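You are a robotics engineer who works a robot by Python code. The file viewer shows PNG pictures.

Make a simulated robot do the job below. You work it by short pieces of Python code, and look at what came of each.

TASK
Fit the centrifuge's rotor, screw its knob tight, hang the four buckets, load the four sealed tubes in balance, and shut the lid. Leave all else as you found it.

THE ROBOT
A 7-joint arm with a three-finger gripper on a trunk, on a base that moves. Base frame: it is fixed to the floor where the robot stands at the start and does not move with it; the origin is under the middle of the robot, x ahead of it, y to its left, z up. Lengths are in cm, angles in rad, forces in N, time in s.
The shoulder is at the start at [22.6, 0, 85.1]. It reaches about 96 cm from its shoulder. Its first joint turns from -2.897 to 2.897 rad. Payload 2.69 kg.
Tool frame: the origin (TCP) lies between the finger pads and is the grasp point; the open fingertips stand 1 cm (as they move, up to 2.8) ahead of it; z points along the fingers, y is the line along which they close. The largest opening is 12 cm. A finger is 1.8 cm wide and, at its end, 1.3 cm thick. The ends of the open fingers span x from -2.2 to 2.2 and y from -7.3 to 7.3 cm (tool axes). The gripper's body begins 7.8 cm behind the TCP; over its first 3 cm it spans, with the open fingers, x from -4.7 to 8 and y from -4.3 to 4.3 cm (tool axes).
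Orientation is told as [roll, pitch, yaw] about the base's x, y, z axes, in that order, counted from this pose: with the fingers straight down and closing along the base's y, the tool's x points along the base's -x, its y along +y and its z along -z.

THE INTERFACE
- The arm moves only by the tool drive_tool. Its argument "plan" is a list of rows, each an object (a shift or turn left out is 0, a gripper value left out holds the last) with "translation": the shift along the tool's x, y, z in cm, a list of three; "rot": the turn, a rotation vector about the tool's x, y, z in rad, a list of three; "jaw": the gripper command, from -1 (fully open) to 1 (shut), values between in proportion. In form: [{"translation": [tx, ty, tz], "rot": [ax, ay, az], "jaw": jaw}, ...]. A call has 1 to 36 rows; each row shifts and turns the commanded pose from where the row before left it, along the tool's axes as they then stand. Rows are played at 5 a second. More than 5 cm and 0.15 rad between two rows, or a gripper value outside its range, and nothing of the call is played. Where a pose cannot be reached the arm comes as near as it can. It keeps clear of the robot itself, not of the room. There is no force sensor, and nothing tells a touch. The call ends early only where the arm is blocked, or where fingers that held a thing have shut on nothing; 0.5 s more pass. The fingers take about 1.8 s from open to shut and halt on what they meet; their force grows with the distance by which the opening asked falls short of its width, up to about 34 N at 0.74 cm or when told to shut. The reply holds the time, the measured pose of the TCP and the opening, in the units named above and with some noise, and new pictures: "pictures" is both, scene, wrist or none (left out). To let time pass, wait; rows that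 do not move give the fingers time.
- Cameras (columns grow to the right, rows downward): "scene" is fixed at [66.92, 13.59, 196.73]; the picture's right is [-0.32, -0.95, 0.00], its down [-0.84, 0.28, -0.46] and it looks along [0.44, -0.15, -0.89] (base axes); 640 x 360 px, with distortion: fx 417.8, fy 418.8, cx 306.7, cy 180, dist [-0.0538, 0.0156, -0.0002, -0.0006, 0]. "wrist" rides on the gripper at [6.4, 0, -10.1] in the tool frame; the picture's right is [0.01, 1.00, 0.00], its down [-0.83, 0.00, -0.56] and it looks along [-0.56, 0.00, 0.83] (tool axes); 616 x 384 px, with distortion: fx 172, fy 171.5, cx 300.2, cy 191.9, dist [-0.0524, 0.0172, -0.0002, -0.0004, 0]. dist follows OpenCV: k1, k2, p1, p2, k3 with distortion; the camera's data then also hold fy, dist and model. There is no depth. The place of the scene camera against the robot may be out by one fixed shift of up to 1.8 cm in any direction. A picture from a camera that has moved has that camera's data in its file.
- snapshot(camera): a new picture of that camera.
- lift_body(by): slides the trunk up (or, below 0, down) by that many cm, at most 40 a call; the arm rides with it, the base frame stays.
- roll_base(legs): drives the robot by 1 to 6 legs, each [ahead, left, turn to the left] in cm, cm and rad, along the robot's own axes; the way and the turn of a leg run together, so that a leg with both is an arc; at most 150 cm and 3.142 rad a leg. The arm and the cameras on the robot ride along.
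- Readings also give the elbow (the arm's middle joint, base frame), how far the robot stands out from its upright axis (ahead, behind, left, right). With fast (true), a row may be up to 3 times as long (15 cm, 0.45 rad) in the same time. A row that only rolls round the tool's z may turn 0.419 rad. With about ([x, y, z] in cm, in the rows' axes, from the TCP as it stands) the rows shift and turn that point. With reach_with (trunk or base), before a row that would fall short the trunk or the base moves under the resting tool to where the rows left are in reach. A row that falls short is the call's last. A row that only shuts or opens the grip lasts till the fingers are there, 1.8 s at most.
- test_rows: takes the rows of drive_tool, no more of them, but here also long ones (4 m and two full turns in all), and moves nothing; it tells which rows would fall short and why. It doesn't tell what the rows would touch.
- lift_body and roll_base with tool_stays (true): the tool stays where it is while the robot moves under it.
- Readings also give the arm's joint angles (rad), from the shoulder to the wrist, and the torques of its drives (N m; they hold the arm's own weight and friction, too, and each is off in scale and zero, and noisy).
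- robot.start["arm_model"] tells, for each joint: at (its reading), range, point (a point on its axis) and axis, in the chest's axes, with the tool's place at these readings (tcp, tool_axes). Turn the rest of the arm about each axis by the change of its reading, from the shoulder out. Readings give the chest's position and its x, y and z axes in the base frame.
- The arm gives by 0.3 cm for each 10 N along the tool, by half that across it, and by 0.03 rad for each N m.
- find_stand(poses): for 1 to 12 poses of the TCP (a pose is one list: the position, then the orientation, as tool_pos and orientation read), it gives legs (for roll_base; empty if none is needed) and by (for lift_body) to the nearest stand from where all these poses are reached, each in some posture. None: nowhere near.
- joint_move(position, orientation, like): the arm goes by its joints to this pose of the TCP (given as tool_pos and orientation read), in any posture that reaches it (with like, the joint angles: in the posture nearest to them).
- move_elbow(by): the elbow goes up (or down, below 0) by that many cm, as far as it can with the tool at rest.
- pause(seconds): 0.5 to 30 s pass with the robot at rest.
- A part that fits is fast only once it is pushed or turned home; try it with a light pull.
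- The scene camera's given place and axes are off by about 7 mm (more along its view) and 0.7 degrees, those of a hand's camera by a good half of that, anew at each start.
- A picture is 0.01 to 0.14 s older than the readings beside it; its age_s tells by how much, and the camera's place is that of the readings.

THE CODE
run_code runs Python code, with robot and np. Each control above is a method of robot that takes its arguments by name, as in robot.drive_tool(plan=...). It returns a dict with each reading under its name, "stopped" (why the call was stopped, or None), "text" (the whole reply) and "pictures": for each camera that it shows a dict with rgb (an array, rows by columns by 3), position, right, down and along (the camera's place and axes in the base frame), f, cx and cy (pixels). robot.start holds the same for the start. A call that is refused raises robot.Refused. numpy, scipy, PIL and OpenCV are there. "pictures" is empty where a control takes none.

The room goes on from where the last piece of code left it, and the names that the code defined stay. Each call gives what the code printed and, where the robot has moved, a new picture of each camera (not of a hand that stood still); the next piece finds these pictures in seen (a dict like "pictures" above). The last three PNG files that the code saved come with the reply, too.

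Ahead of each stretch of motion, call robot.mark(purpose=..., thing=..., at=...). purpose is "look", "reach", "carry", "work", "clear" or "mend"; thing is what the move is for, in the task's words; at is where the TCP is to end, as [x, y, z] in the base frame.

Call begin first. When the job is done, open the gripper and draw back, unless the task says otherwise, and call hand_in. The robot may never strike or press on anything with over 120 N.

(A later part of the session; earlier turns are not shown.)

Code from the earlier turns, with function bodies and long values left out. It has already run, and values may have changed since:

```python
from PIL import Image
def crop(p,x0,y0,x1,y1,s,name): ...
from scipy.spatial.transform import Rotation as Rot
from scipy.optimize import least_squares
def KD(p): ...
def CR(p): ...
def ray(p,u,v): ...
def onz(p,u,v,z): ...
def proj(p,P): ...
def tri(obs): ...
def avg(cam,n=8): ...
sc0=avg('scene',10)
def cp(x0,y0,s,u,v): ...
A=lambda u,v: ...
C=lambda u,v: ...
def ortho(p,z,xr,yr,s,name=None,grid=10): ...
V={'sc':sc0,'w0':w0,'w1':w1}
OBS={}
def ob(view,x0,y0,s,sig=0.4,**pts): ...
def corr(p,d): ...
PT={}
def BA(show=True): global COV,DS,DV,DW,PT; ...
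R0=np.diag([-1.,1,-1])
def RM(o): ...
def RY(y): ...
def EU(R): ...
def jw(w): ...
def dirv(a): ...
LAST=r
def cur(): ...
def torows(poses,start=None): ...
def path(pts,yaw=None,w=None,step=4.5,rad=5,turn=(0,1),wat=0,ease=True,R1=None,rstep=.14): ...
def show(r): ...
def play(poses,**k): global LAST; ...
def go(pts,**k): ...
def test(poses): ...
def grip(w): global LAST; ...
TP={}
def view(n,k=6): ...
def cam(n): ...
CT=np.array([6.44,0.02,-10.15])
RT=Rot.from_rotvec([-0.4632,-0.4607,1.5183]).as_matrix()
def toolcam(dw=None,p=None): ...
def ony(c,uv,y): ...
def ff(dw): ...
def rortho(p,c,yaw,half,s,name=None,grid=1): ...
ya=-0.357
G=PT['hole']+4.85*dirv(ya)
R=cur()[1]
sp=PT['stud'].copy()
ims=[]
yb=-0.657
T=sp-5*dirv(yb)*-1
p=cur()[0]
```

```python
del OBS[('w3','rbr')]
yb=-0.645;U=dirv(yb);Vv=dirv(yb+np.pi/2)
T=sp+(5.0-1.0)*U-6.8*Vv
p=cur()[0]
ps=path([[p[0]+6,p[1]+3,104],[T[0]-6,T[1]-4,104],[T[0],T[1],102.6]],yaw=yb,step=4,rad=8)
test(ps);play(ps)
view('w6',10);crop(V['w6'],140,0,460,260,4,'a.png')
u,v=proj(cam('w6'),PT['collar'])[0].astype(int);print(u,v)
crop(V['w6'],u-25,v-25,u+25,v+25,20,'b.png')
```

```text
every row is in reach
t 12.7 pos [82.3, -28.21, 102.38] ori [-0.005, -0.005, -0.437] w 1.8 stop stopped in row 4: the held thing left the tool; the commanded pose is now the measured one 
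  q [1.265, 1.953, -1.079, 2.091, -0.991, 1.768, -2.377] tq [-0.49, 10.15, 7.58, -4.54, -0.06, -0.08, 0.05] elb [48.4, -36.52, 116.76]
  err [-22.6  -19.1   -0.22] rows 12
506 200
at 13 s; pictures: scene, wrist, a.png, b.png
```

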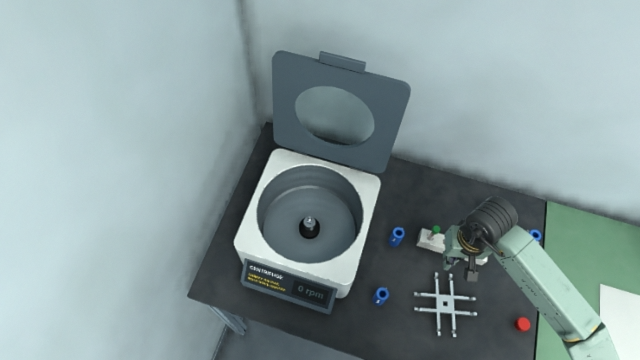

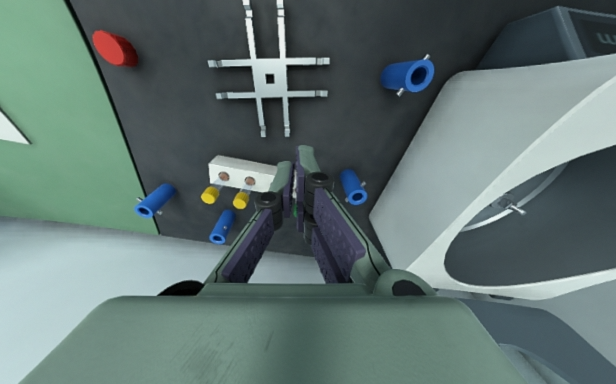

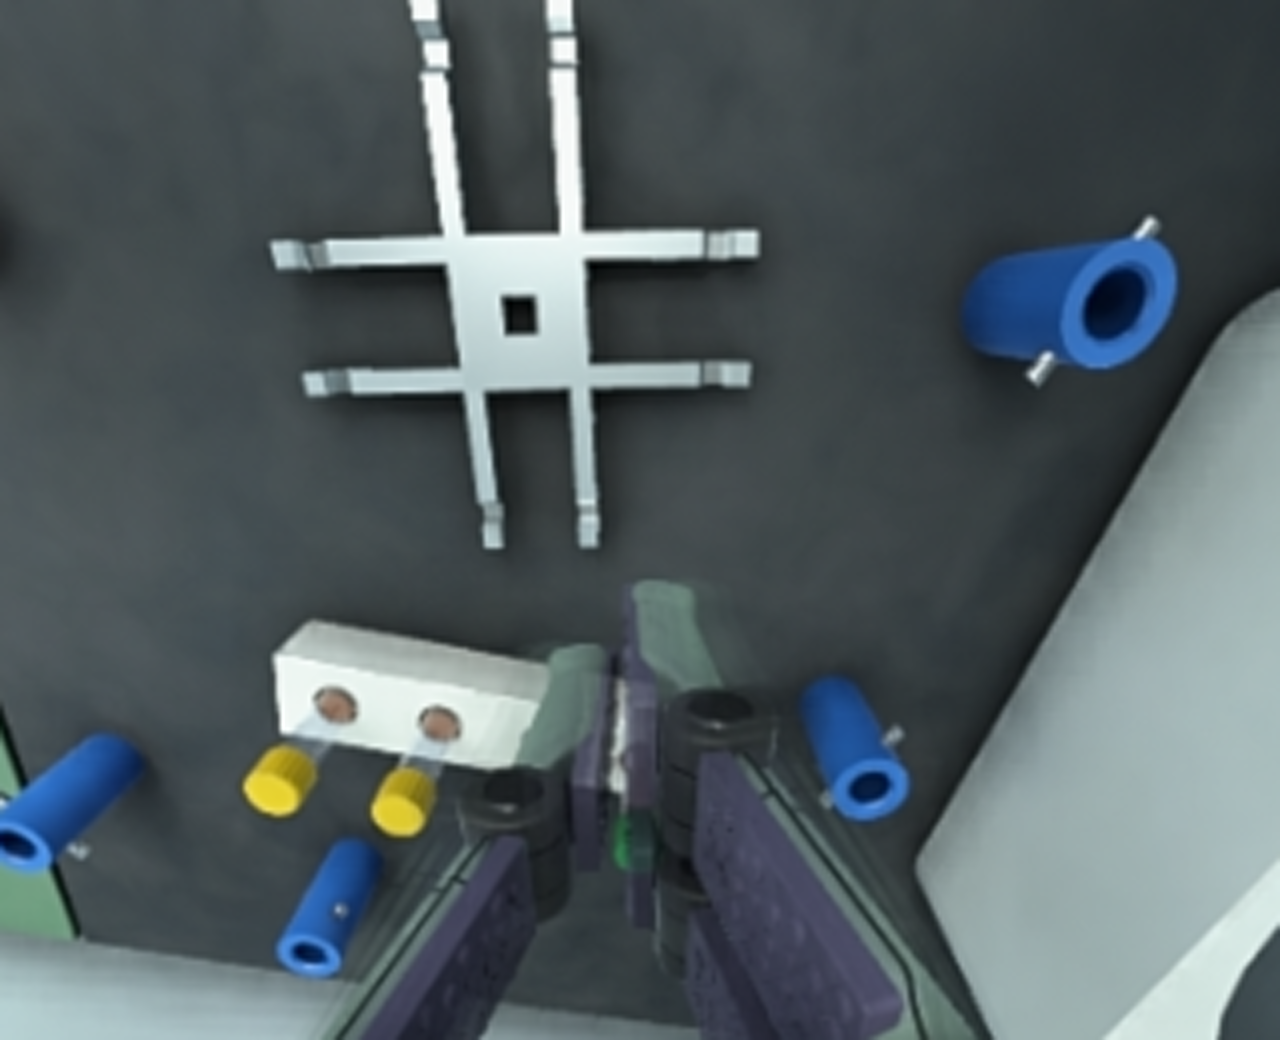

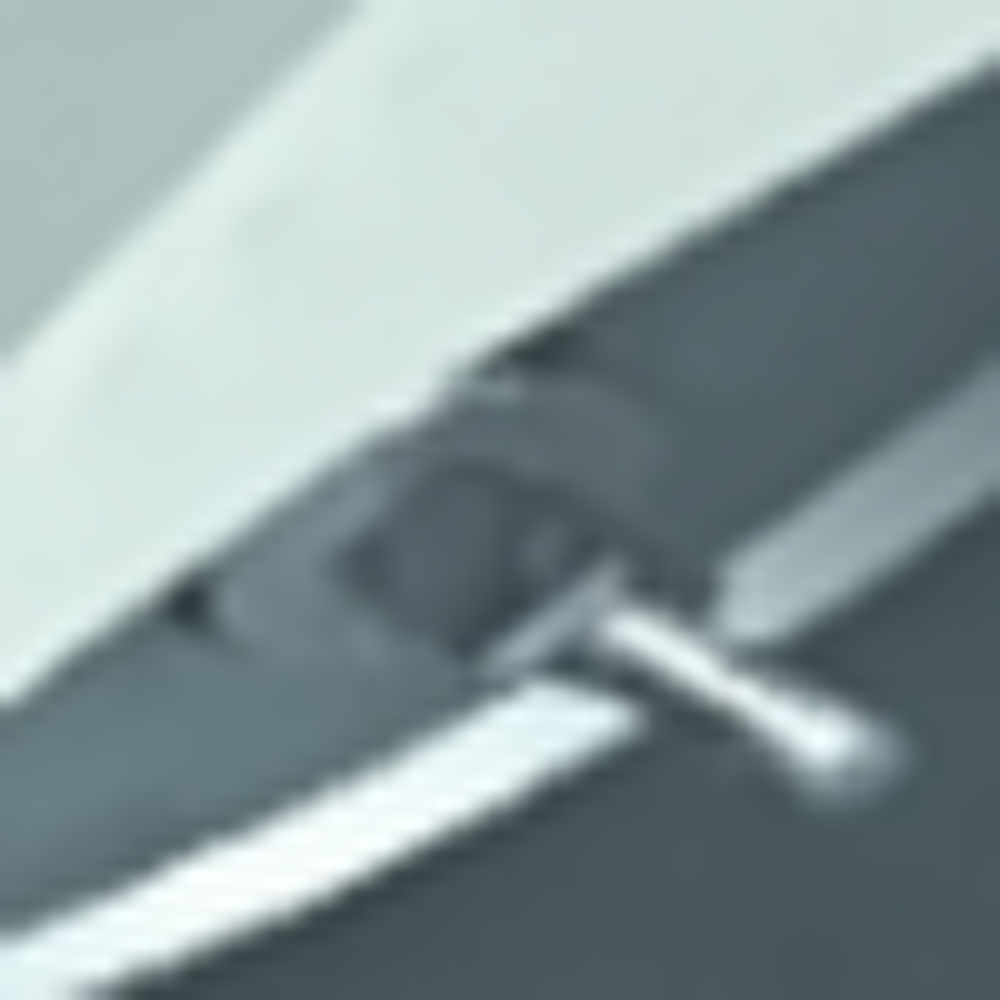

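```python
view('w6',8)
ob('w6',140,0,4,rbr=(312,620),y2=(275,790),y1=(400,810),b3=(309,954),b4=(18,845),b2=(872,789),b1=(1119,303))
ob('w6',481,175,20,sig=.7,stud=(850,760))
BA()
H=onz(cam('w6'),*cp(140,0,4,520,315),PT['hole'][2]);print(H)
rortho(cam('w6'),H,-0.41,10,55,'a.png')
scb=avg('scene',6)
crop(np.hstack([sc0['rgb'][180:360,360:560],scb['rgb'][180:360,360:560]]),0,0,400,180,4,'b.png')
```

```text
DS [ 0.6316  0.8589 -0.0942  0.0018  0.0034 -0.0011] 
DW [ 0.3311 -0.0722 -0.0344 -0.0034  0.004  -0.0043] 
 sd [0.0287 0.0818 0.1135 0.0024 0.0015 0.0015] rms 0.23
big {}
b1 [ 81.83 -12.7   89.51] [0.06 0.06 0.16]
b2 [ 95.55 -23.39  89.56] [0.1  0.07 0.21]
b3 [ 94.06 -51.57  89.46] [0.18 0.29 0.33]
b4 [ 82.75 -58.91  89.59] [0.09 0.27 0.26]
collar [105.8   -1.17  90.63] [0.28 0.1  0.58]
fL [ 79.42 -31.14  83.45] [0.07 0.05 0.16]
fR [ 78.01 -34.84  83.51] [0.07 0.06 0.17]
g1 [ 92.56 -32.56  92.27] [0.09 0.13 0.2 ]
g2 [ 89.75 -36.13  92.37] [0.12 0.16 0.2 ]
hole [ 71.26 -30.24  83.51] [0.05 0.04 0.17]
knob [ 63.25 -46.11  84.29] [0.1  0.19 0.26]
lF [ 75.88 -23.5   83.47] [0.05 0.05 0.15]
lN [ 72.16 -22.1   83.47] [0.05 0.05 0.15]
nL [ 64.47 -25.6   83.52] [0.07 0.09 0.19]
nR [ 63.11 -29.32  83.61] [0.07 0.09 0.19]
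rF [ 70.41 -38.39  83.47] [0.05 0.09 0.18]
rN [ 66.68 -36.97  83.55] [0.05 0.08 0.18]
rbl [ 92.47 -29.24  81.92] [0.1  0.07 0.18]
rbr [ 81.07 -44.33  82.01] [0.08 0.14 0.22]
stud [106.08  -1.21  93.33] [0.12 0.1  0.2 ]
y1 [ 86.91 -39.67  92.49] [0.09 0.12 0.19]
y2 [ 84.2  -43.32  92.49] [0.08 0.18 0.24]
[ 74.81913338 -29.10255971  83.51044517]
at 13 s; pictures: a.png, b.png
```

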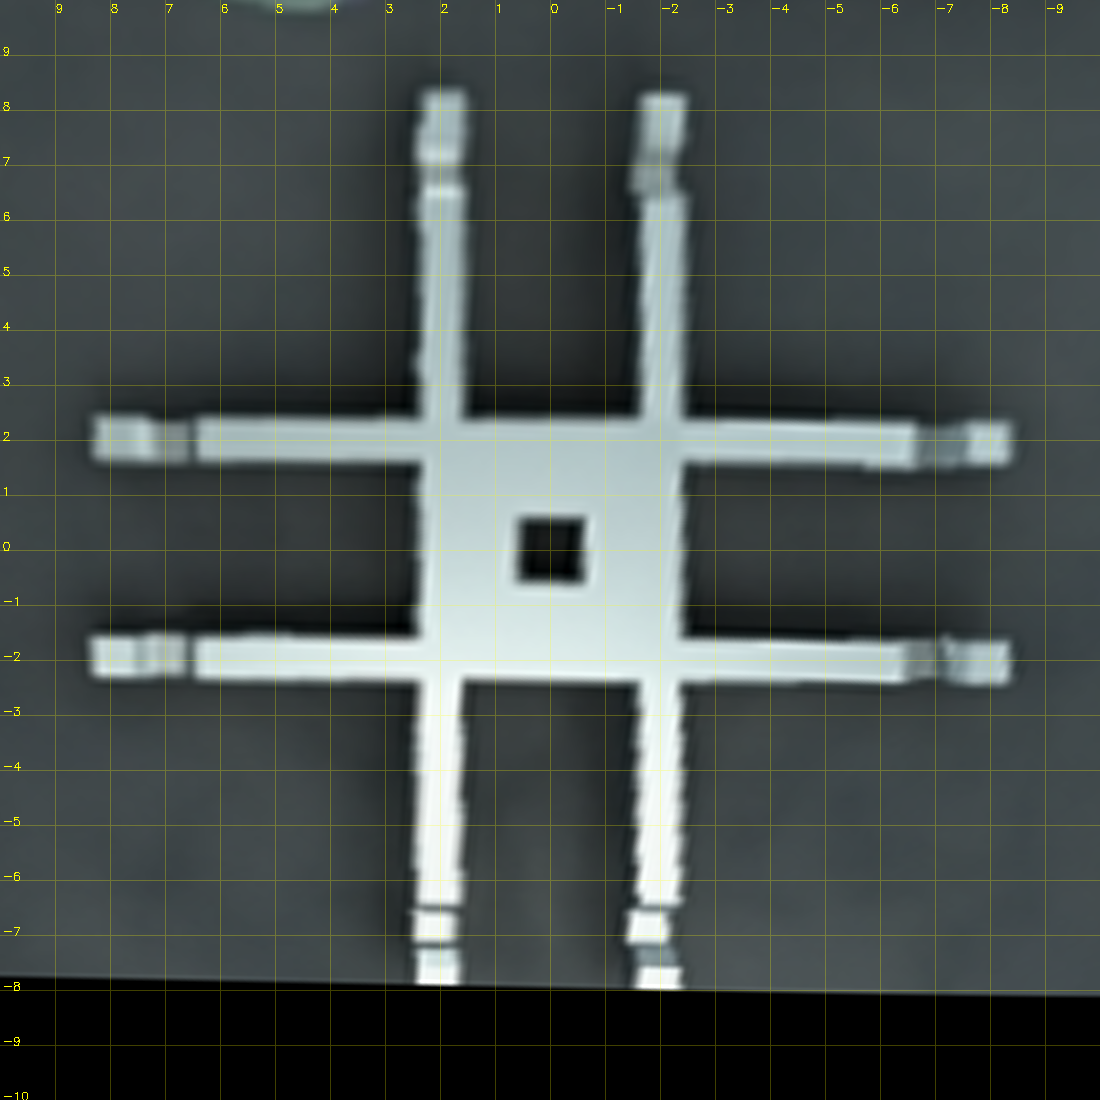

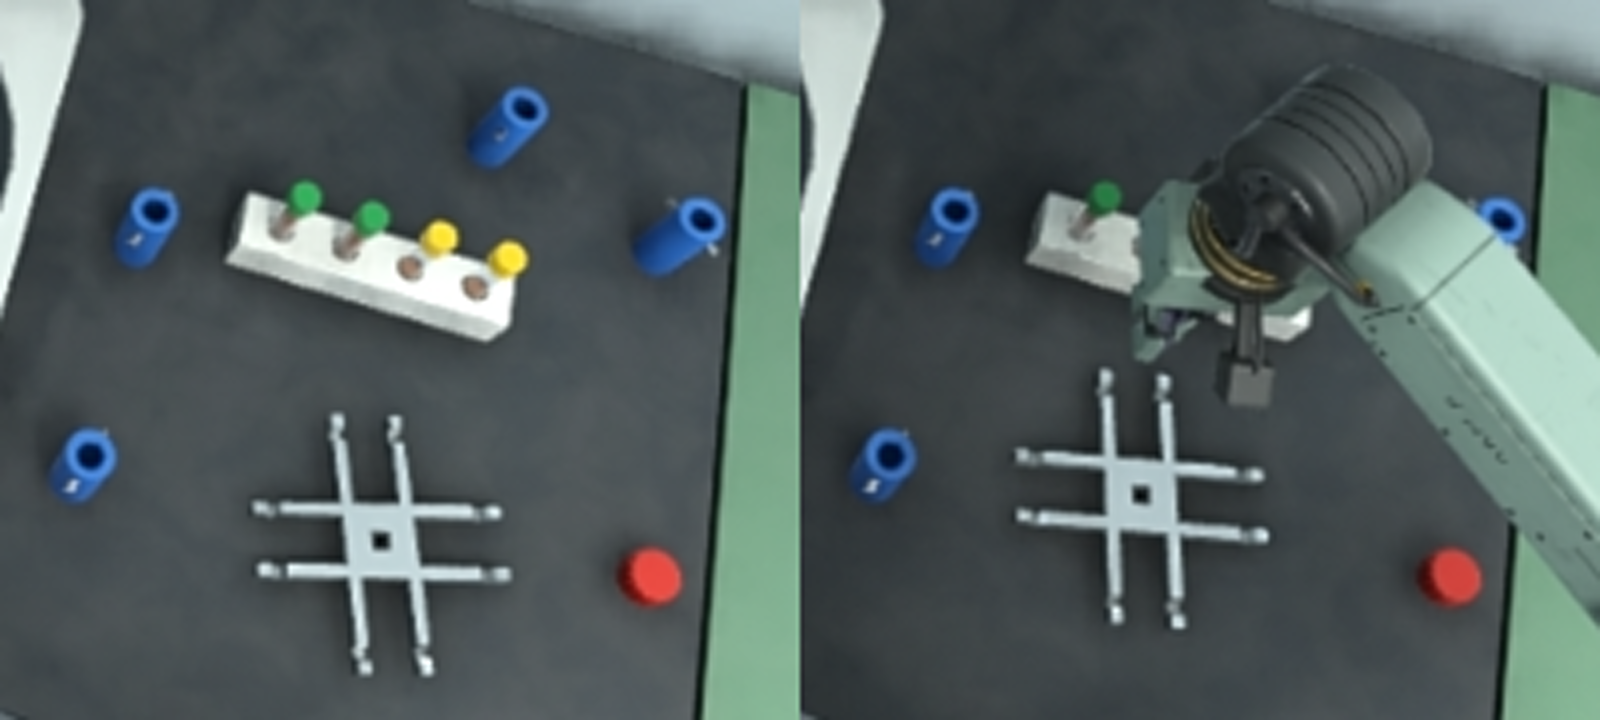

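```python
yr=-0.417;ya=yr-np.pi/4;G=H+0.65*dirv(ya+np.pi/2)
robot.mark(purpose='mend',thing='rotor',at=[float(G[0]),float(G[1]),84.05])
go([[G[0]+.5,G[1],95],[G[0],G[1],87.5]],yaw=ya,w=11.3,step=3,turn=(0,.85))
view('w7');rortho(cam('w7'),H,yr,10,55,'a.png')
c=toolcam(p=V['w7']);ortho(dict(c,position=R0@c['position'],right=R0@c['right'],down=R0@c['down'],along=R0@c['along']),H[2]-cur()[0][2],(-10,10),(-10,10),55,'b.png',1);
```

```text
t 14.9 pos [75.7, -28.84, 87.4] ori [-0.003, 0.004, -1.202] w 11.31 stop None 
  q [1.51, 1.829, -1.358, 2.417, -1.239, 1.518, -1.669] tq [-0.24, 11.09, 8.06, -2.57, 0.2, -0.14, 0.03] elb [40.0, -35.55, 111.6]
  err [ 0.27  0.03 -0.1 ] rows 8
at 15 s; pictures: scene, wrist, a.png, b.png
```

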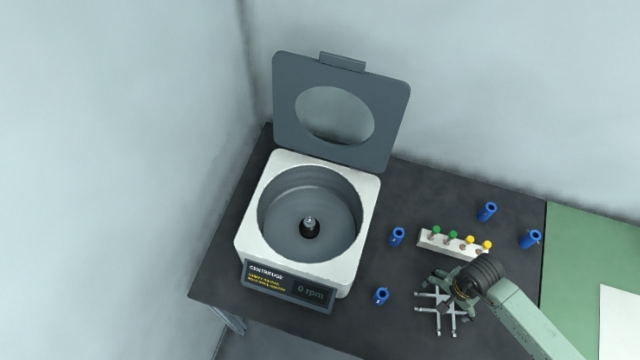

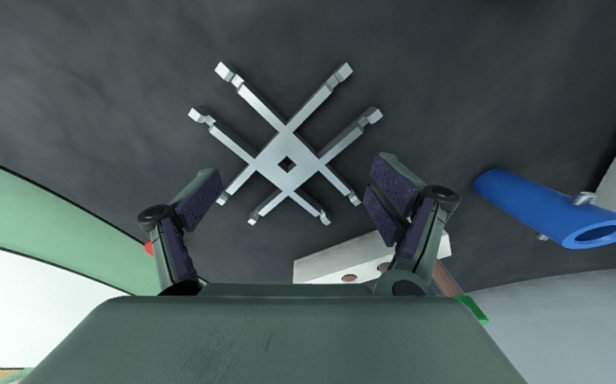

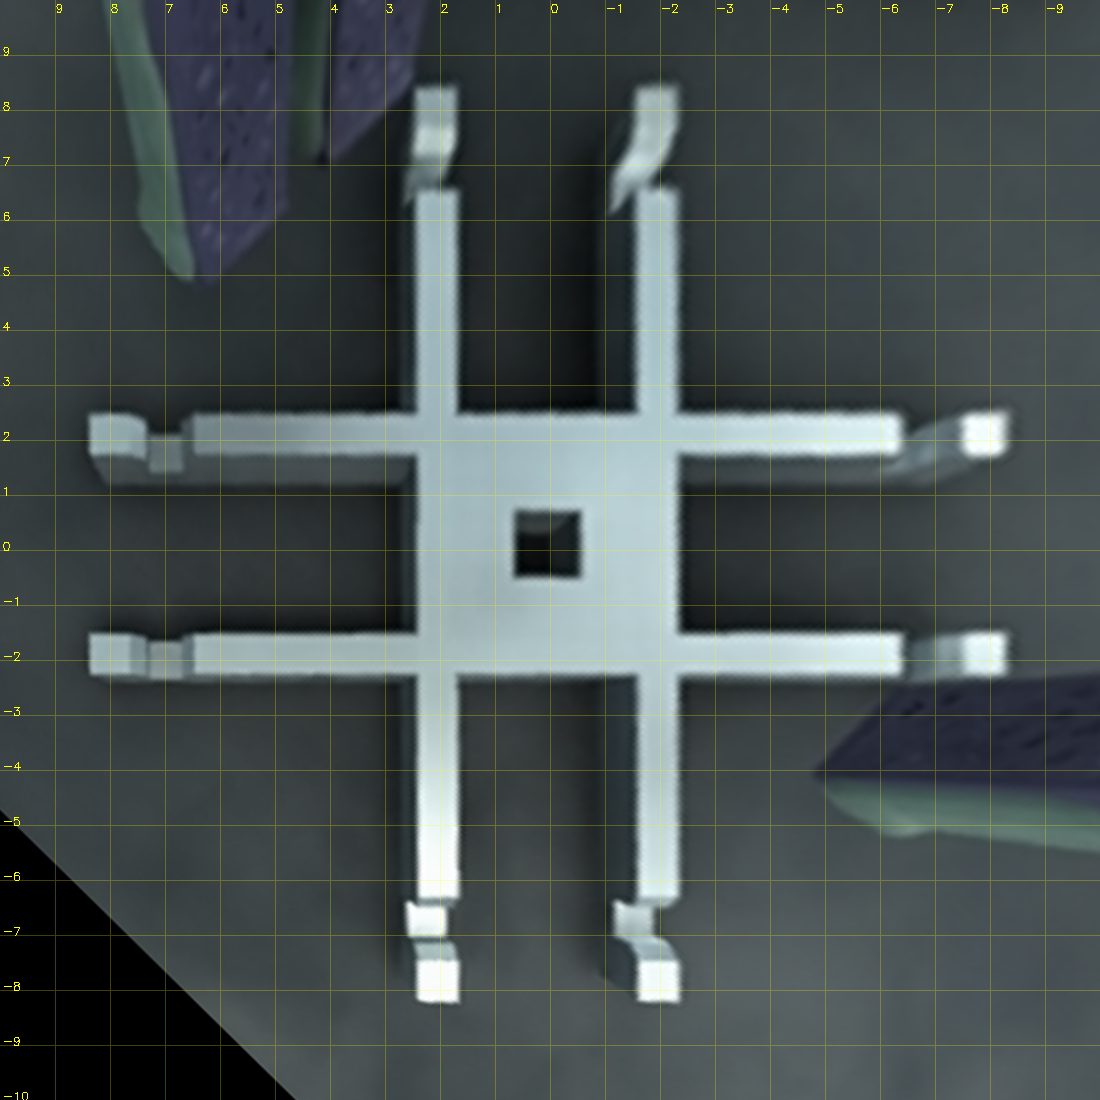

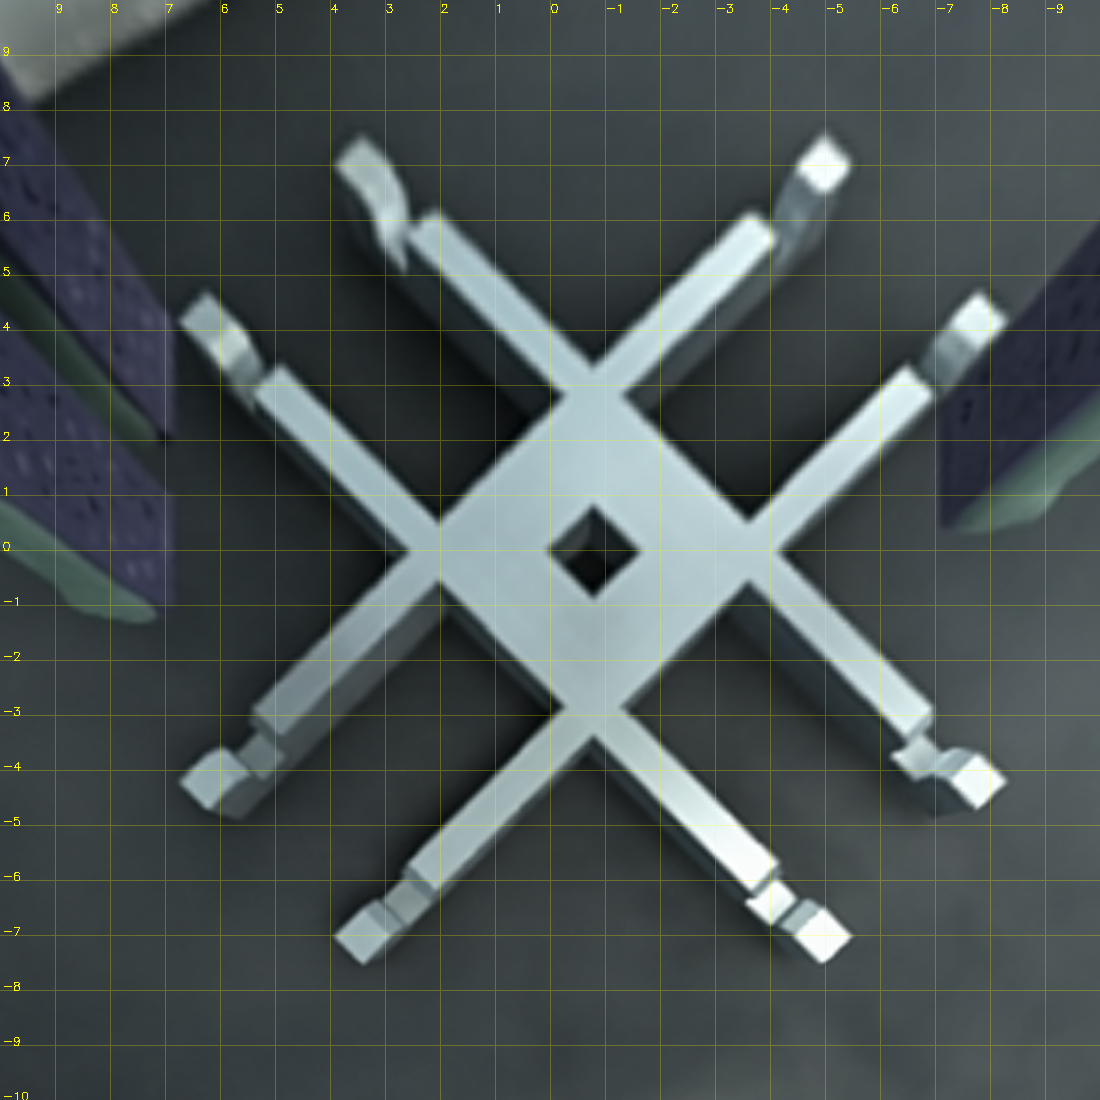

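```python
def tortho(n,depth,half=10,s=55,name='b.png',cx=0,cy=0,grid=1):
    c=toolcam(p=V[n]);return ortho(dict(c,position=R0@c['position'],right=R0@c['right'],down=R0@c['down'],along=R0@c['along']),-depth,(cx-half,cx+half),(cy-half,cy+half),s,name,grid)
p=cur()[0]-0.1*dirv(ya+np.pi/2);p[2]=84.05
go([p],yaw=ya,step=2)
grip(0)
view('w8');tortho('w8',cur()[0][2]-83.5);crop(V['w8'],140,20,460,280,4,'a.png')
```

```text
t 16.0 pos [75.45, -28.99, 84.29] ori [0.004, -0.002, -1.204] w 11.31 stop None 
  q [1.511, 1.792, -1.45, 2.447, -1.339, 1.473, -1.656] tq [-0.76, 10.34, 7.85, -1.78, 0.01, -0.18, 0.05] elb [39.84, -35.7, 110.2]
  err [-0.16 -0.11  0.24] rows 3
t 17.2 pos [75.48, -28.97, 84.31] ori [0.006, -0.002, -1.204] w 9.7 stop None 
  q [1.511, 1.792, -1.449, 2.449, -1.337, 1.471, -1.656] tq [0.1, 10.87, 7.56, -1.95, 0.06, -0.06, 0.01] elb [39.84, -35.7, 110.2]
at 17 s; pictures: scene, wrist, b.png, a.png
```

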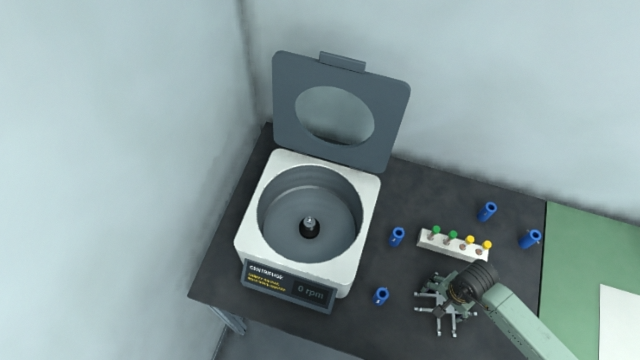

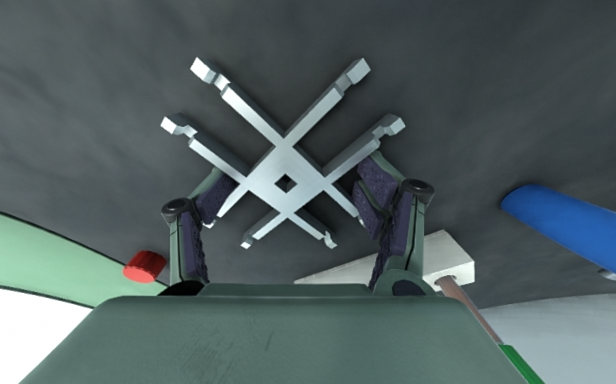

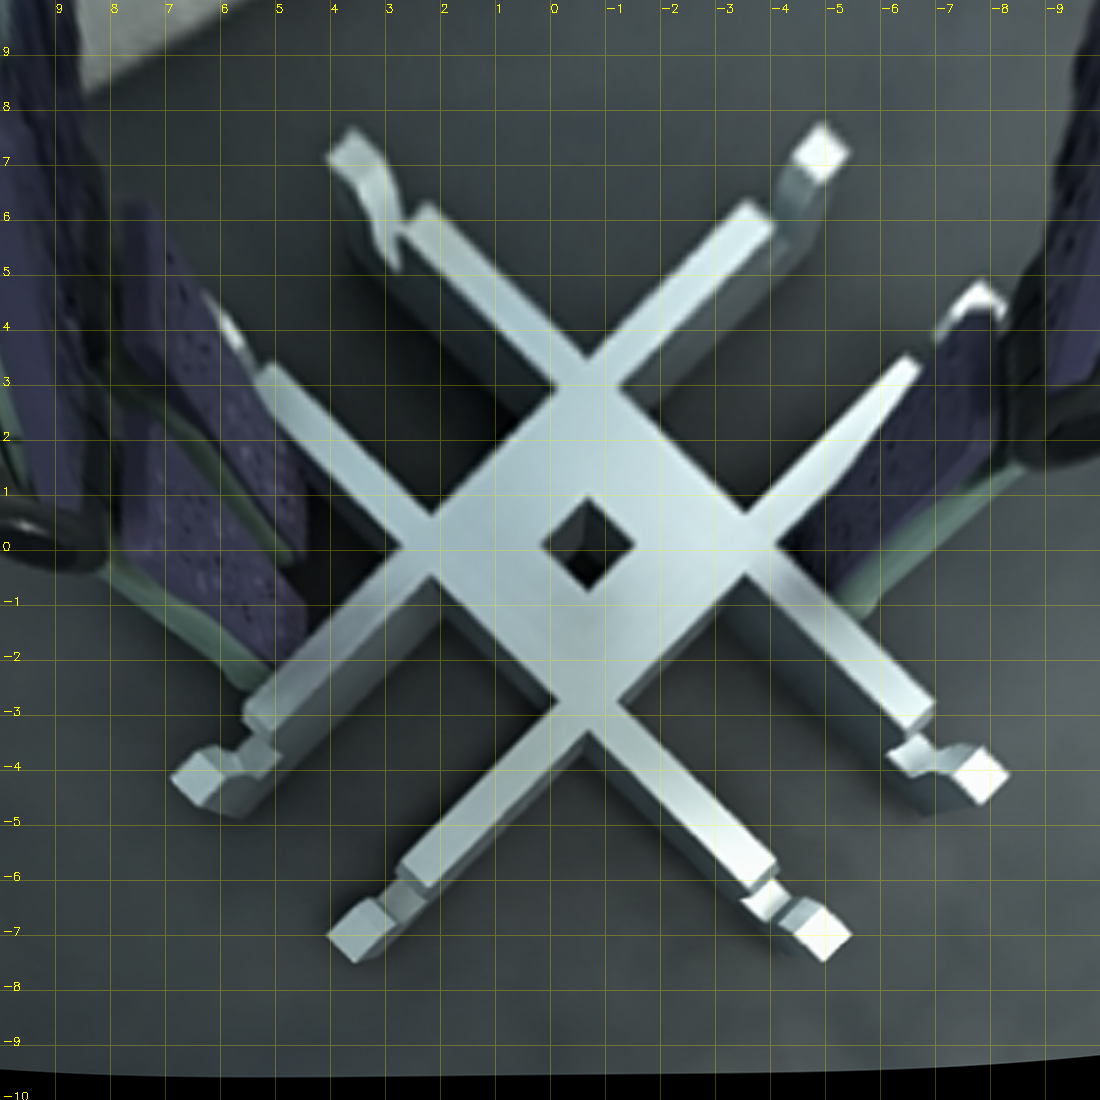

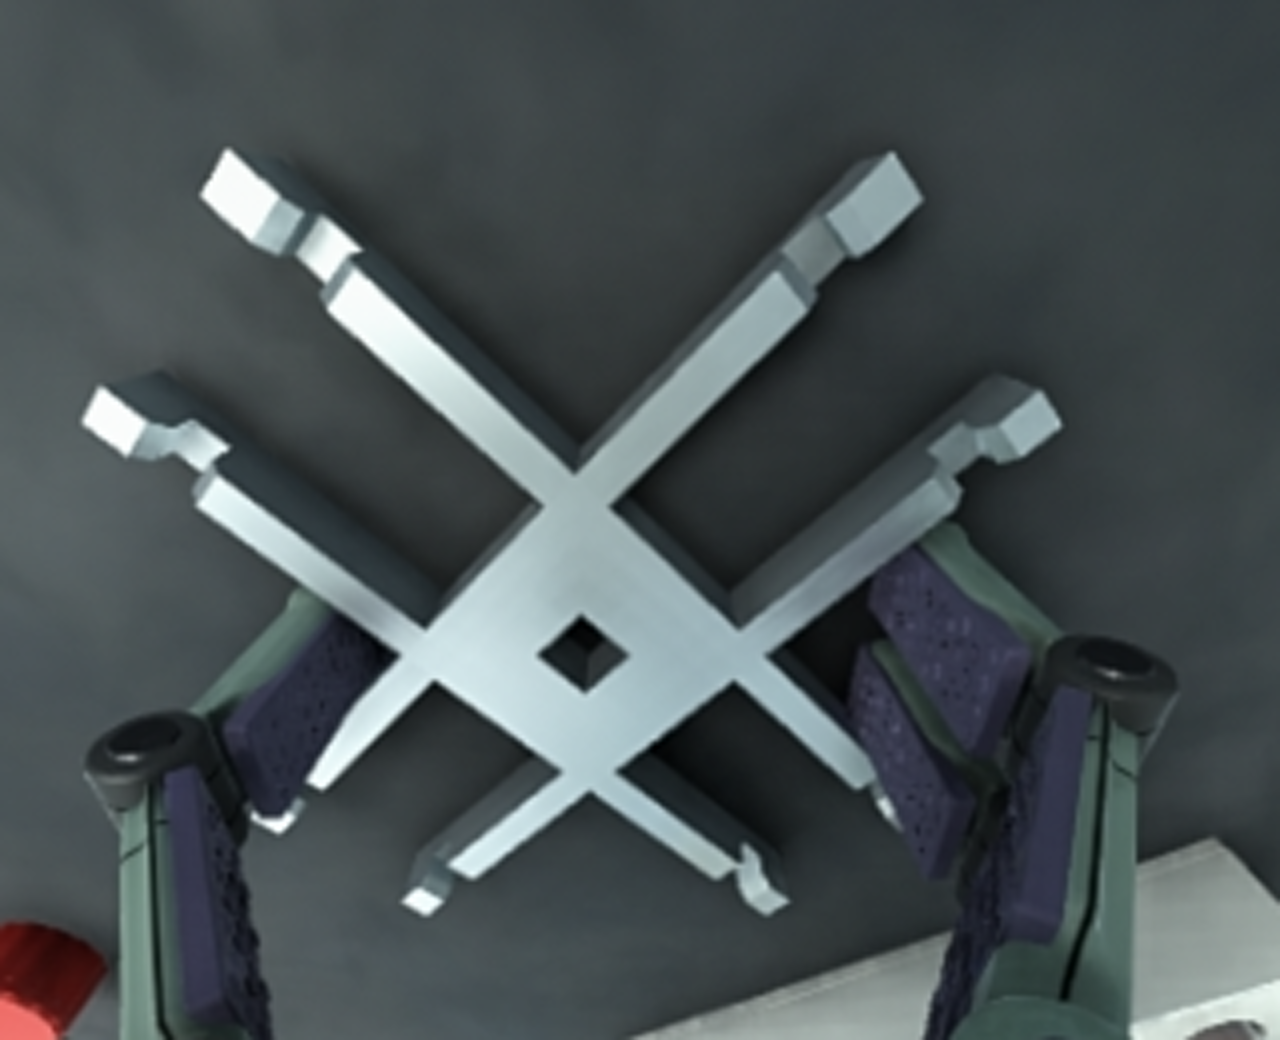

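```python
def T4(p,R): T=np.eye(4);T[:3,:3]=R;T[:3,3]=p;return T
def camtool(v):
    U_,_,Vt=np.linalg.svd(CR(v));R=U_@Vt@RT.T;return np.array(v['position'])-R@CT,R
# commanded chain since the last reset, to average the noisy readings
REL=np.eye(4);LOG=[]
a=T4([82.3,-28.21,102.38],RM([-0.005,-0.005,-0.437]));LOG.append((REL,a[:3,3],a[:3,:3]));LOG.append((REL,)+camtool(V['w6']))
REL=np.linalg.inv(a)@T4([G[0],G[1],87.5],RY(ya))
b=T4([75.7,-28.84,87.4],RM([-0.003,0.004,-1.202]));LOG.append((REL,b[:3,3],b[:3,:3]));LOG.append((REL,)+camtool(V['w7']))
REL=REL@np.linalg.inv(b)@T4(p,RY(ya));LOG.append((REL,np.array(LAST['tool_pos']),RM(LAST['orientation'])));LOG.append((REL,)+camtool(V['w8']))
def fitT0():
    B=T4(LOG[-1][1],LOG[-1][2])@np.linalg.inv(LOG[-1][0])
    def mk(x): return B@T4(x[:3],Rot.from_rotvec(x[3:]).as_matrix())
    RL=np.array([l[0] for l in LOG]);PP=np.array([l[1] for l in LOG]);RR=np.array([l[2] for l in LOG])
    def f(x):
        T=mk(x)@RL
        return np.r_[((T[:,:3,3]-PP)/.1).ravel(),(Rot.from_matrix(T[:,:3,:3]@RR.transpose(0,2,1)).as_rotvec()/.003).ravel()]
    s=least_squares(f,np.zeros(6),loss='soft_l1');return mk(s.x),s.fun
def cur():
    T=fitT0()[0]@REL;return T[:3,3].copy(),T[:3,:3].copy()
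YAW=[ya]
def curo():
    o=EU(cur()[1]);o[2]+=2*np.pi*np.round((YAW[0]-o[2])/2/np.pi);return o
import inspect
def path(pts,yaw=None,w=None,step=4.5,rad=5,turn=(0,1),wat=0,ease=True,R1=None,rstep=.14):
    p,R=cur();P=[p]+[np.array(q,float) for q in pts];D=[P[0]]
    for i in range(1,len(P)-1):
        a,b,c=P[i-1:i+2];la,lc=np.linalg.norm(a-b),np.linalg.norm(c-b)
        s=b+(a-b)/la*min(rad,la/2);e=b+(c-b)/lc*min(rad,lc/2)
        D+=[(1-t)**2*s+2*t*(1-t)*b+t*t*e for t in np.linspace(0,1,12)]
    D=np.array(D+[P[-1]]);L=np.r_[0,np.cumsum(np.linalg.norm(np.diff(D,axis=0),axis=1)+1e-9)];T=L[-1]
    o0=curo()
    o1=np.array([0,0,o0[2] if yaw is None else yaw]) if R1 is None else np.array(R1,float)
    s=np.linspace(0,1,601);fr=np.clip((s-turn[0])/(turn[1]-turn[0]),0,1);ang=np.linalg.norm(o1-o0)
    v=np.minimum(step,np.sqrt(0.3+2.5*np.minimum(s,1-s)*T)) if ease else np.full(601,step)
    c=np.r_[0,np.cumsum(np.maximum(np.diff(s)*T/v[1:],np.diff(fr)*ang/rstep))];n=max(1,int(np.ceil(c[-1])))
    out=[]
    for k in range(1,n+1):
        sk=np.interp(k/n*c[-1],c,s);q=np.array([np.interp(sk*T,L,D[:,i]) for i in range(3)])
        out.append((q,RM(o0+(o1-o0)*np.interp(sk,s,fr)),jw(w) if (w is not None and sk>=wat) else None))
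    return out
def play(poses,log=True,**k):
    global LAST,REL,LOG
    rows=torows(poses)
    for i in range(0,len(rows),36):
        LAST=robot.drive_tool(plan=rows[i:i+36],**k)
        if LAST['stopped']:
            REL=np.eye(4);LOG=[];log=True;break
        for w_ in rows[i:i+36]: REL=REL@T4(w_['translation'],Rot.from_rotvec(w_['rot']).as_matrix())
    if log: LOG.append((REL,np.array(LAST['tool_pos']),RM(LAST['orientation'])))
    YAW[0]=float(np.unwrap([YAW[0]]+[EU(q[1])[2] for q in poses])[-1])
    show(LAST);print('  err',(np.array(LAST['tool_pos'])-poses[-1][0]).round(2),'rows',len(rows),'est',cur()[0].round(2),curo().round(3))
    if LAST['stopped']: raise RuntimeError(LAST['stopped'])
    return LAST
def view(n,k=6,log=True):
    V[n]=avg('wrist',k)
    if log: LOG.append((REL,)+camtool(V[n]))
    TP[n]=cur()+(LAST['gripper_width'],);print('  camtool',camtool(V[n])[0].round(2),EU(camtool(V[n])[1]).round(3));return V[n]
print(cur()[0],curo(),fitT0()[1].round(1))
sp=PT['stud'].copy()
robot.mark(purpose='carry',thing='rotor',at=[float(sp[0]+.65),float(sp[1]),92.5])
p=cur()[0];go([[p[0],p[1],97]],yaw=ya,step=2.5)
view('w9');tortho('w9',.63);
```

```text
[ 75.49716259 -28.86772281  84.13054896] [ 0.0028976  -0.00155637 -1.20271963] [ 1.7  0.1 -0.2  0.4  0.1  0.5 -1.2  0.1  0.8 -1.1 -0.2  0.1  0.2  1.  -1.8  0.1 -1.1 -0.1  0.7  0.3  0.  -0.2 -0.3  0.6 -0.1 -1.1 -0.1  0.  -1.1 -0.1 -0.2
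  1.   0.4  0.   0.3 -1. ]
t 19.1 pos [75.47, -28.86, 96.9] ori [0.002, 0.001, -1.203] w 9.7 stop None 
  q [1.531, 1.913, -1.112, 2.306, -1.011, 1.655, -1.714] tq [-0.23, 10.99, 8.01, -4.88, 0.17, 0.03, -0.03] elb [40.2, -33.41, 115.79]
  err [-0.03  0.01 -0.1 ] rows 7 est [ 75.49 -28.87  96.98] [ 0.     0.    -1.203]
  camtool [ 75.31 -28.69  96.84] [ 0.     0.003 -1.201]
at 19 s; pictures: scene, wrist, b.png
```

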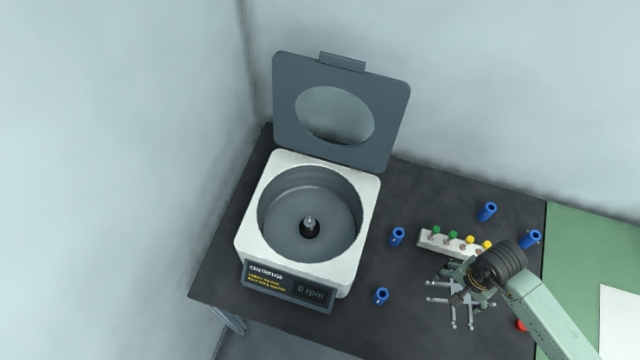

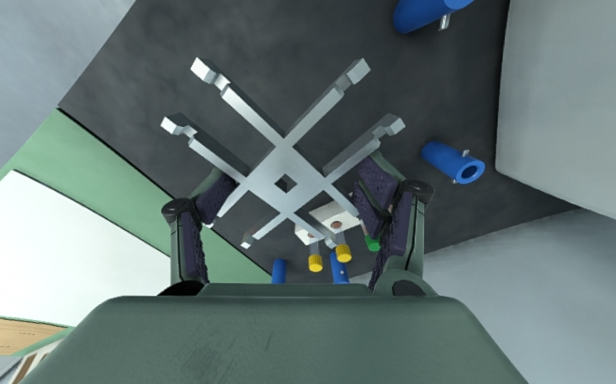

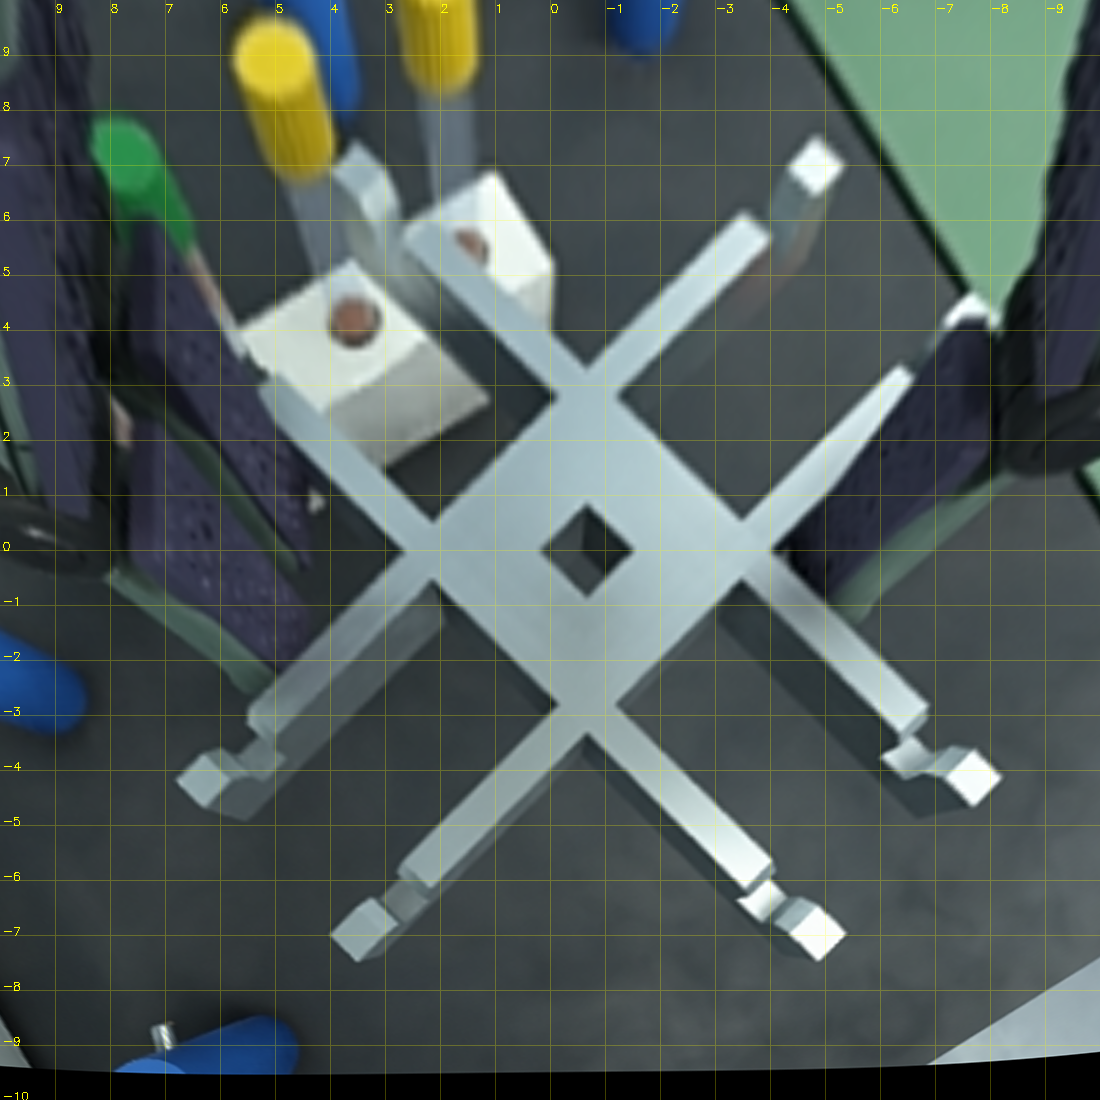

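```python
yb=-0.645-np.pi/4
T=sp+4.2*dirv(yb)+0.66*dirv(yb+np.pi/2)
p=cur()[0]
ps=path([[p[0]+3,p[1]+3,103.5],[T[0]-4,T[1]-3,103.5],[T[0],T[1],101.3]],yaw=yb,step=3,rad=8)
test(ps);play(ps)
view('w10',10);crop(V['w10'],140,0,460,260,4,'a.png')
rortho(cam('w10'),[sp[0],sp[1],91.5],-0.645,3,150,'b.png');
```

```text
every row is in reach
t 22.8 pos [107.16, -5.43, 101.27] ori [0.002, 0.002, -1.429] w 9.7 stop None 
  q [0.239, 2.005, -1.391, 1.587, -1.124, 1.726, -0.942] tq [0.29, 16.59, 10.17, -3.54, 0.13, -0.12, 0.04] elb [79.84, -27.93, 118.09]
  err [-0.16 -0.15 -0.03] rows 16 est [107.3   -5.29 101.3 ] [ 0.    0.   -1.43]
  camtool [107.24  -5.44 101.3 ] [-0.001  0.005 -1.429]
at 23 s; pictures: scene, wrist, a.png, b.png
```

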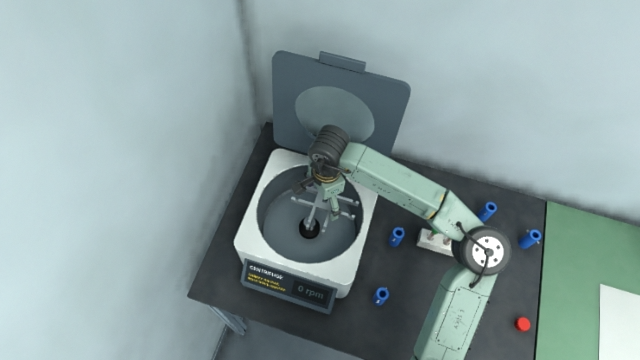

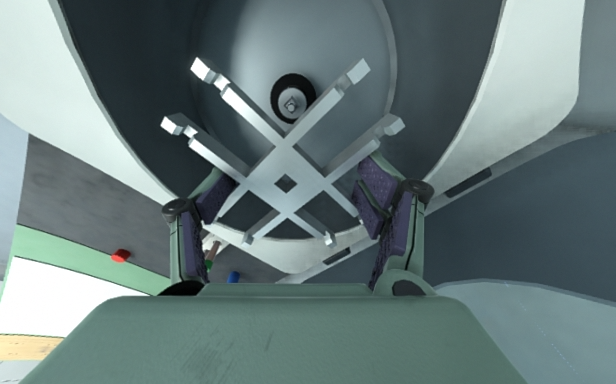

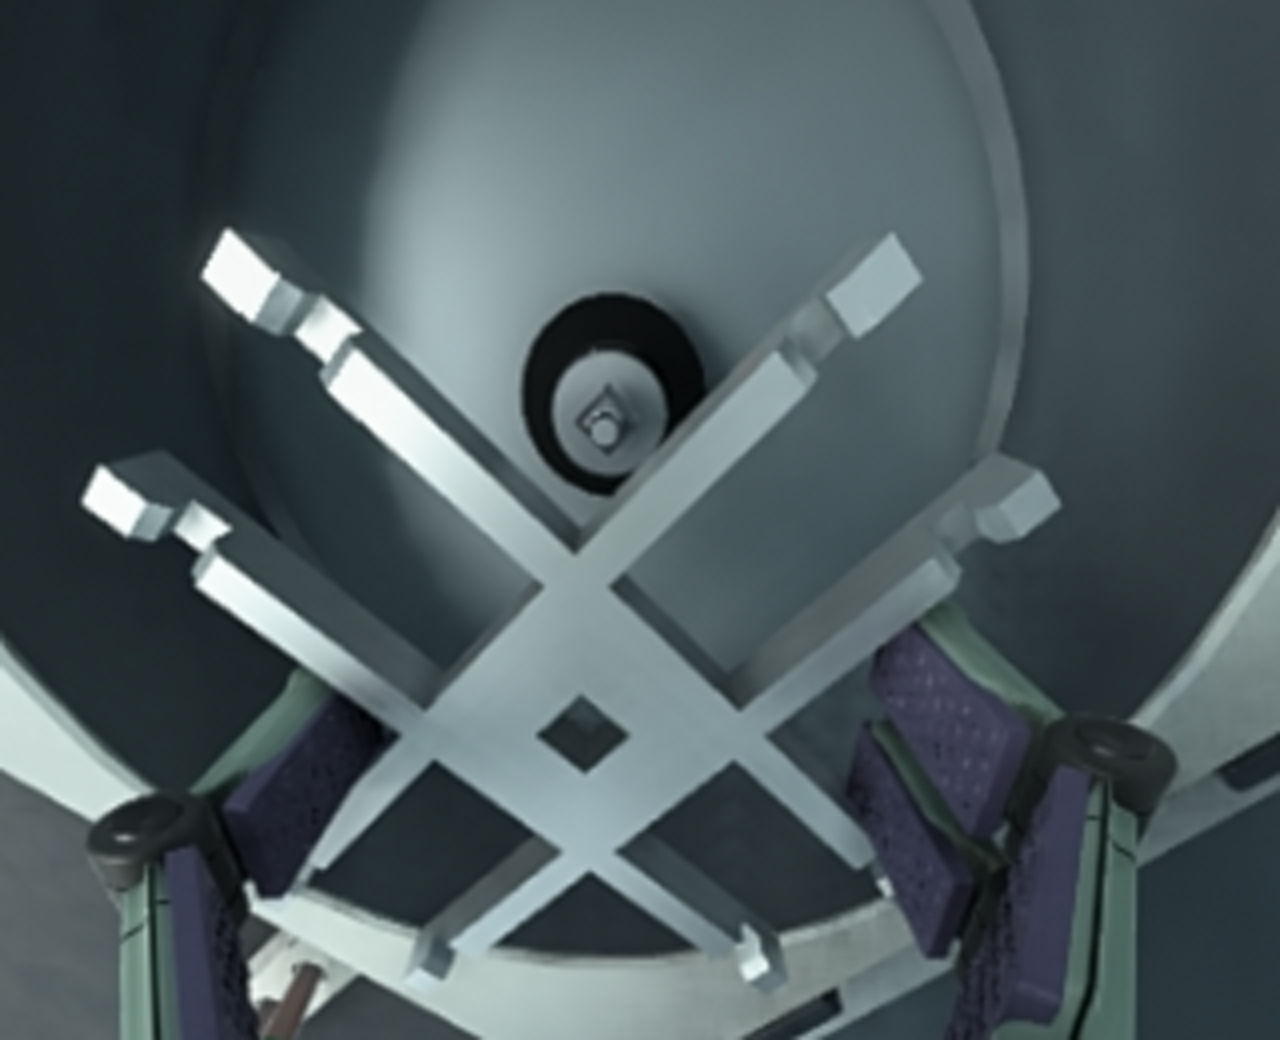

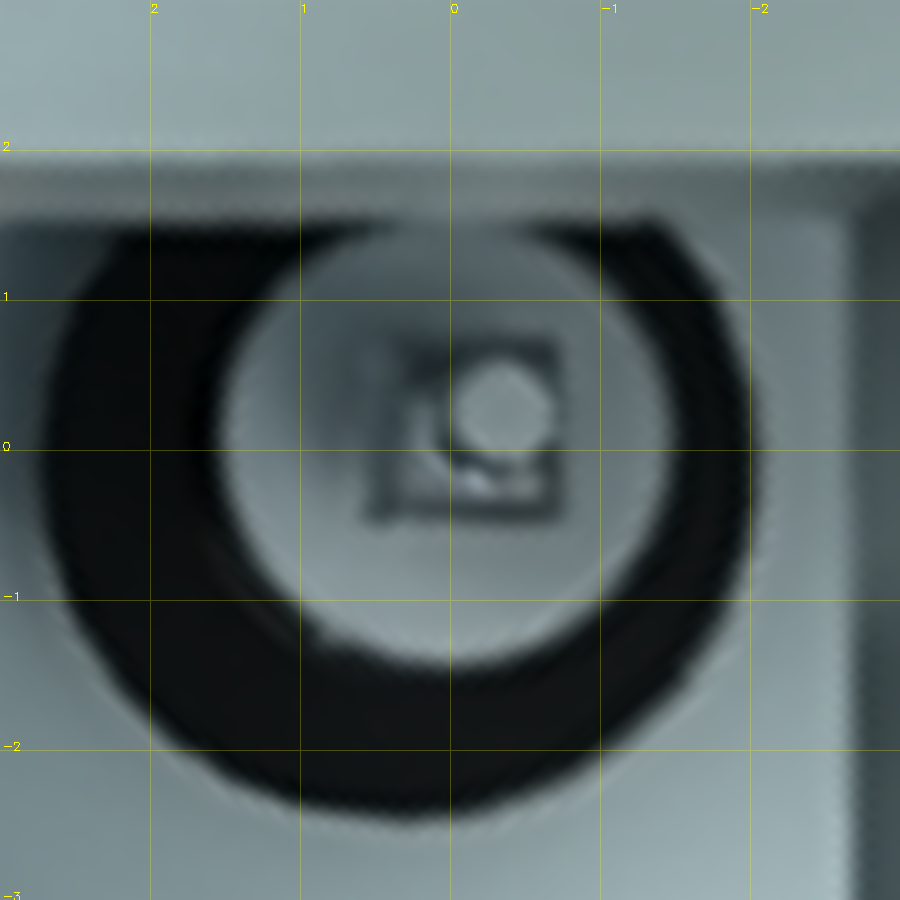

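```python
def setpose(n,p,R):
    V[n]['raw']={k:V[n][k] for k in('position','right','down','along')} if 'raw' not in V[n] else V[n]['raw']
    V[n]['position']=p+R@CT;V[n]['right'],V[n]['down'],V[n]['along']=(R@RT).T
def fuse(n,wt=.35):
    p,R=cur();pc,Rc=camtool(V[n].get('raw',V[n]));pr,Rr=np.array(LAST['tool_pos']),RM(LAST['orientation'])
    p2=p+wt*((pc+pr)/2-p);dr=(Rot.from_matrix(R.T@Rc).as_rotvec()+Rot.from_matrix(R.T@Rr).as_rotvec())/2
    R2=R@Rot.from_rotvec(max(wt,.6)*dr).as_matrix();setpose(n,p2,R2);TP[n]=(p2,R2,LAST['gripper_width'])
fuse('w10')
def view(n,k=6,log=True,wt=.35):
    V[n]=avg('wrist',k)
    if log: LOG.append((REL,)+camtool(V[n]))
    print('  camtool',camtool(V[n])[0].round(2),EU(camtool(V[n])[1]).round(3));fuse(n,wt);return V[n]
crop(V['w10'],271,83,311,123,25,'a.png')
ob('w10',140,0,4,sig=.3,stud=(604,431),collar=(609,412))
ob('w6',481,175,20,sig=1.2,collar=(440,520))
BA(['stud','collar'])
c=cam('w10');sp=PT['stud'].copy()
im=rortho(c,[sp[0],sp[1],91.8],-0.645,1.5,100,None,0).astype(float).mean(2)
from scipy.ndimage import map_coordinates,gaussian_filter
best=[]
hp=im-gaussian_filter(im,20)
for a in np.arange(-.16,.1,.01):
    b=(1e9,)
    t=np.linspace(-.85,.85,30);sq=np.r_[np.c_[t,t*0+1],np.c_[t,t*0-1],np.c_[t*0+1,t],np.c_[t*0-1,t]]@np.array([[np.cos(a),np.sin(a)],[-np.sin(a),np.cos(a)]])
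    for h in np.arange(.48,.62,.02):
        for dx in np.arange(-.2,.2,.02):
            for dy in np.arange(-.2,.2,.02):
                q=sq*h+[dx,dy];v=map_coordinates(hp,[(1.5-q[:,0])*100,(1.5-q[:,1])*100],order=1).mean()
                if v<b[0]: b=(v,a,h,dx,dy)
    best.append(b)
print(np.array(best).round(2))
```

```text
DS [ 0.7207  0.7965 -0.238   0.0021  0.0028  0.0005] 
DW [ 0.3356 -0.0841 -0.0373 -0.0042  0.0033 -0.0034] 
 sd [0.0282 0.0816 0.1134 0.0024 0.0014 0.0014] rms 0.23
big {}
collar [106.12  -1.21  90.17] [0.06 0.05 0.2 ]
stud [106.14  -1.28  93.35] [0.05 0.05 0.17]
[[-22.5   -0.16   0.52  -0.02  -0.04]
 [-22.66  -0.15   0.52  -0.02  -0.04]
 [-22.8   -0.14   0.52  -0.02  -0.04]
 [-22.92  -0.13   0.52  -0.02  -0.04]
 [-23.01  -0.12   0.52  -0.02  -0.04]
 [-23.11  -0.11   0.52  -0.02  -0.04]
 [-23.21  -0.1    0.52  -0.02  -0.04]
 [-23.28  -0.09   0.52  -0.02  -0.04]
 [-23.32  -0.08   0.52  -0.02  -0.04]
 [-23.35  -0.07   0.52  -0.02  -0.02]
 [-23.38  -0.06   0.52  -0.02  -0.02]
 [-23.4   -0.05   0.52  -0.02  -0.02]
 [-23.38  -0.04   0.52  -0.02  -0.02]
 [-23.32  -0.03   0.52  -0.02  -0.02]
 [-23.28  -0.02   0.52  -0.02  -0.02]
 [-23.24  -0.01   0.52  -0.02  -0.02]
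 [-23.23   0.     0.52  -0.02  -0.02]
 [-23.06   0.01   0.52  -0.02  -0.02]
 [-22.88   0.02   0.52  -0.02  -0.02]
 [-22.74   0.03   0.52  -0.02  -0.02]
 [-22.58   0.04   0.52  -0.02  -0.02]
 [-22.38   0.05   0.52  -0.02  -0.02]
 [-22.16   0.06   0.52  -0.02  -0.02]
 [-21.95   0.07   0.52  -0.02  -0.02]
 [-21.73   0.08   0.52  -0.02  -0.02]
 [-21.5    0.09   0.52  -0.02  -0.02]]
at 23 s; pictures: a.png
```

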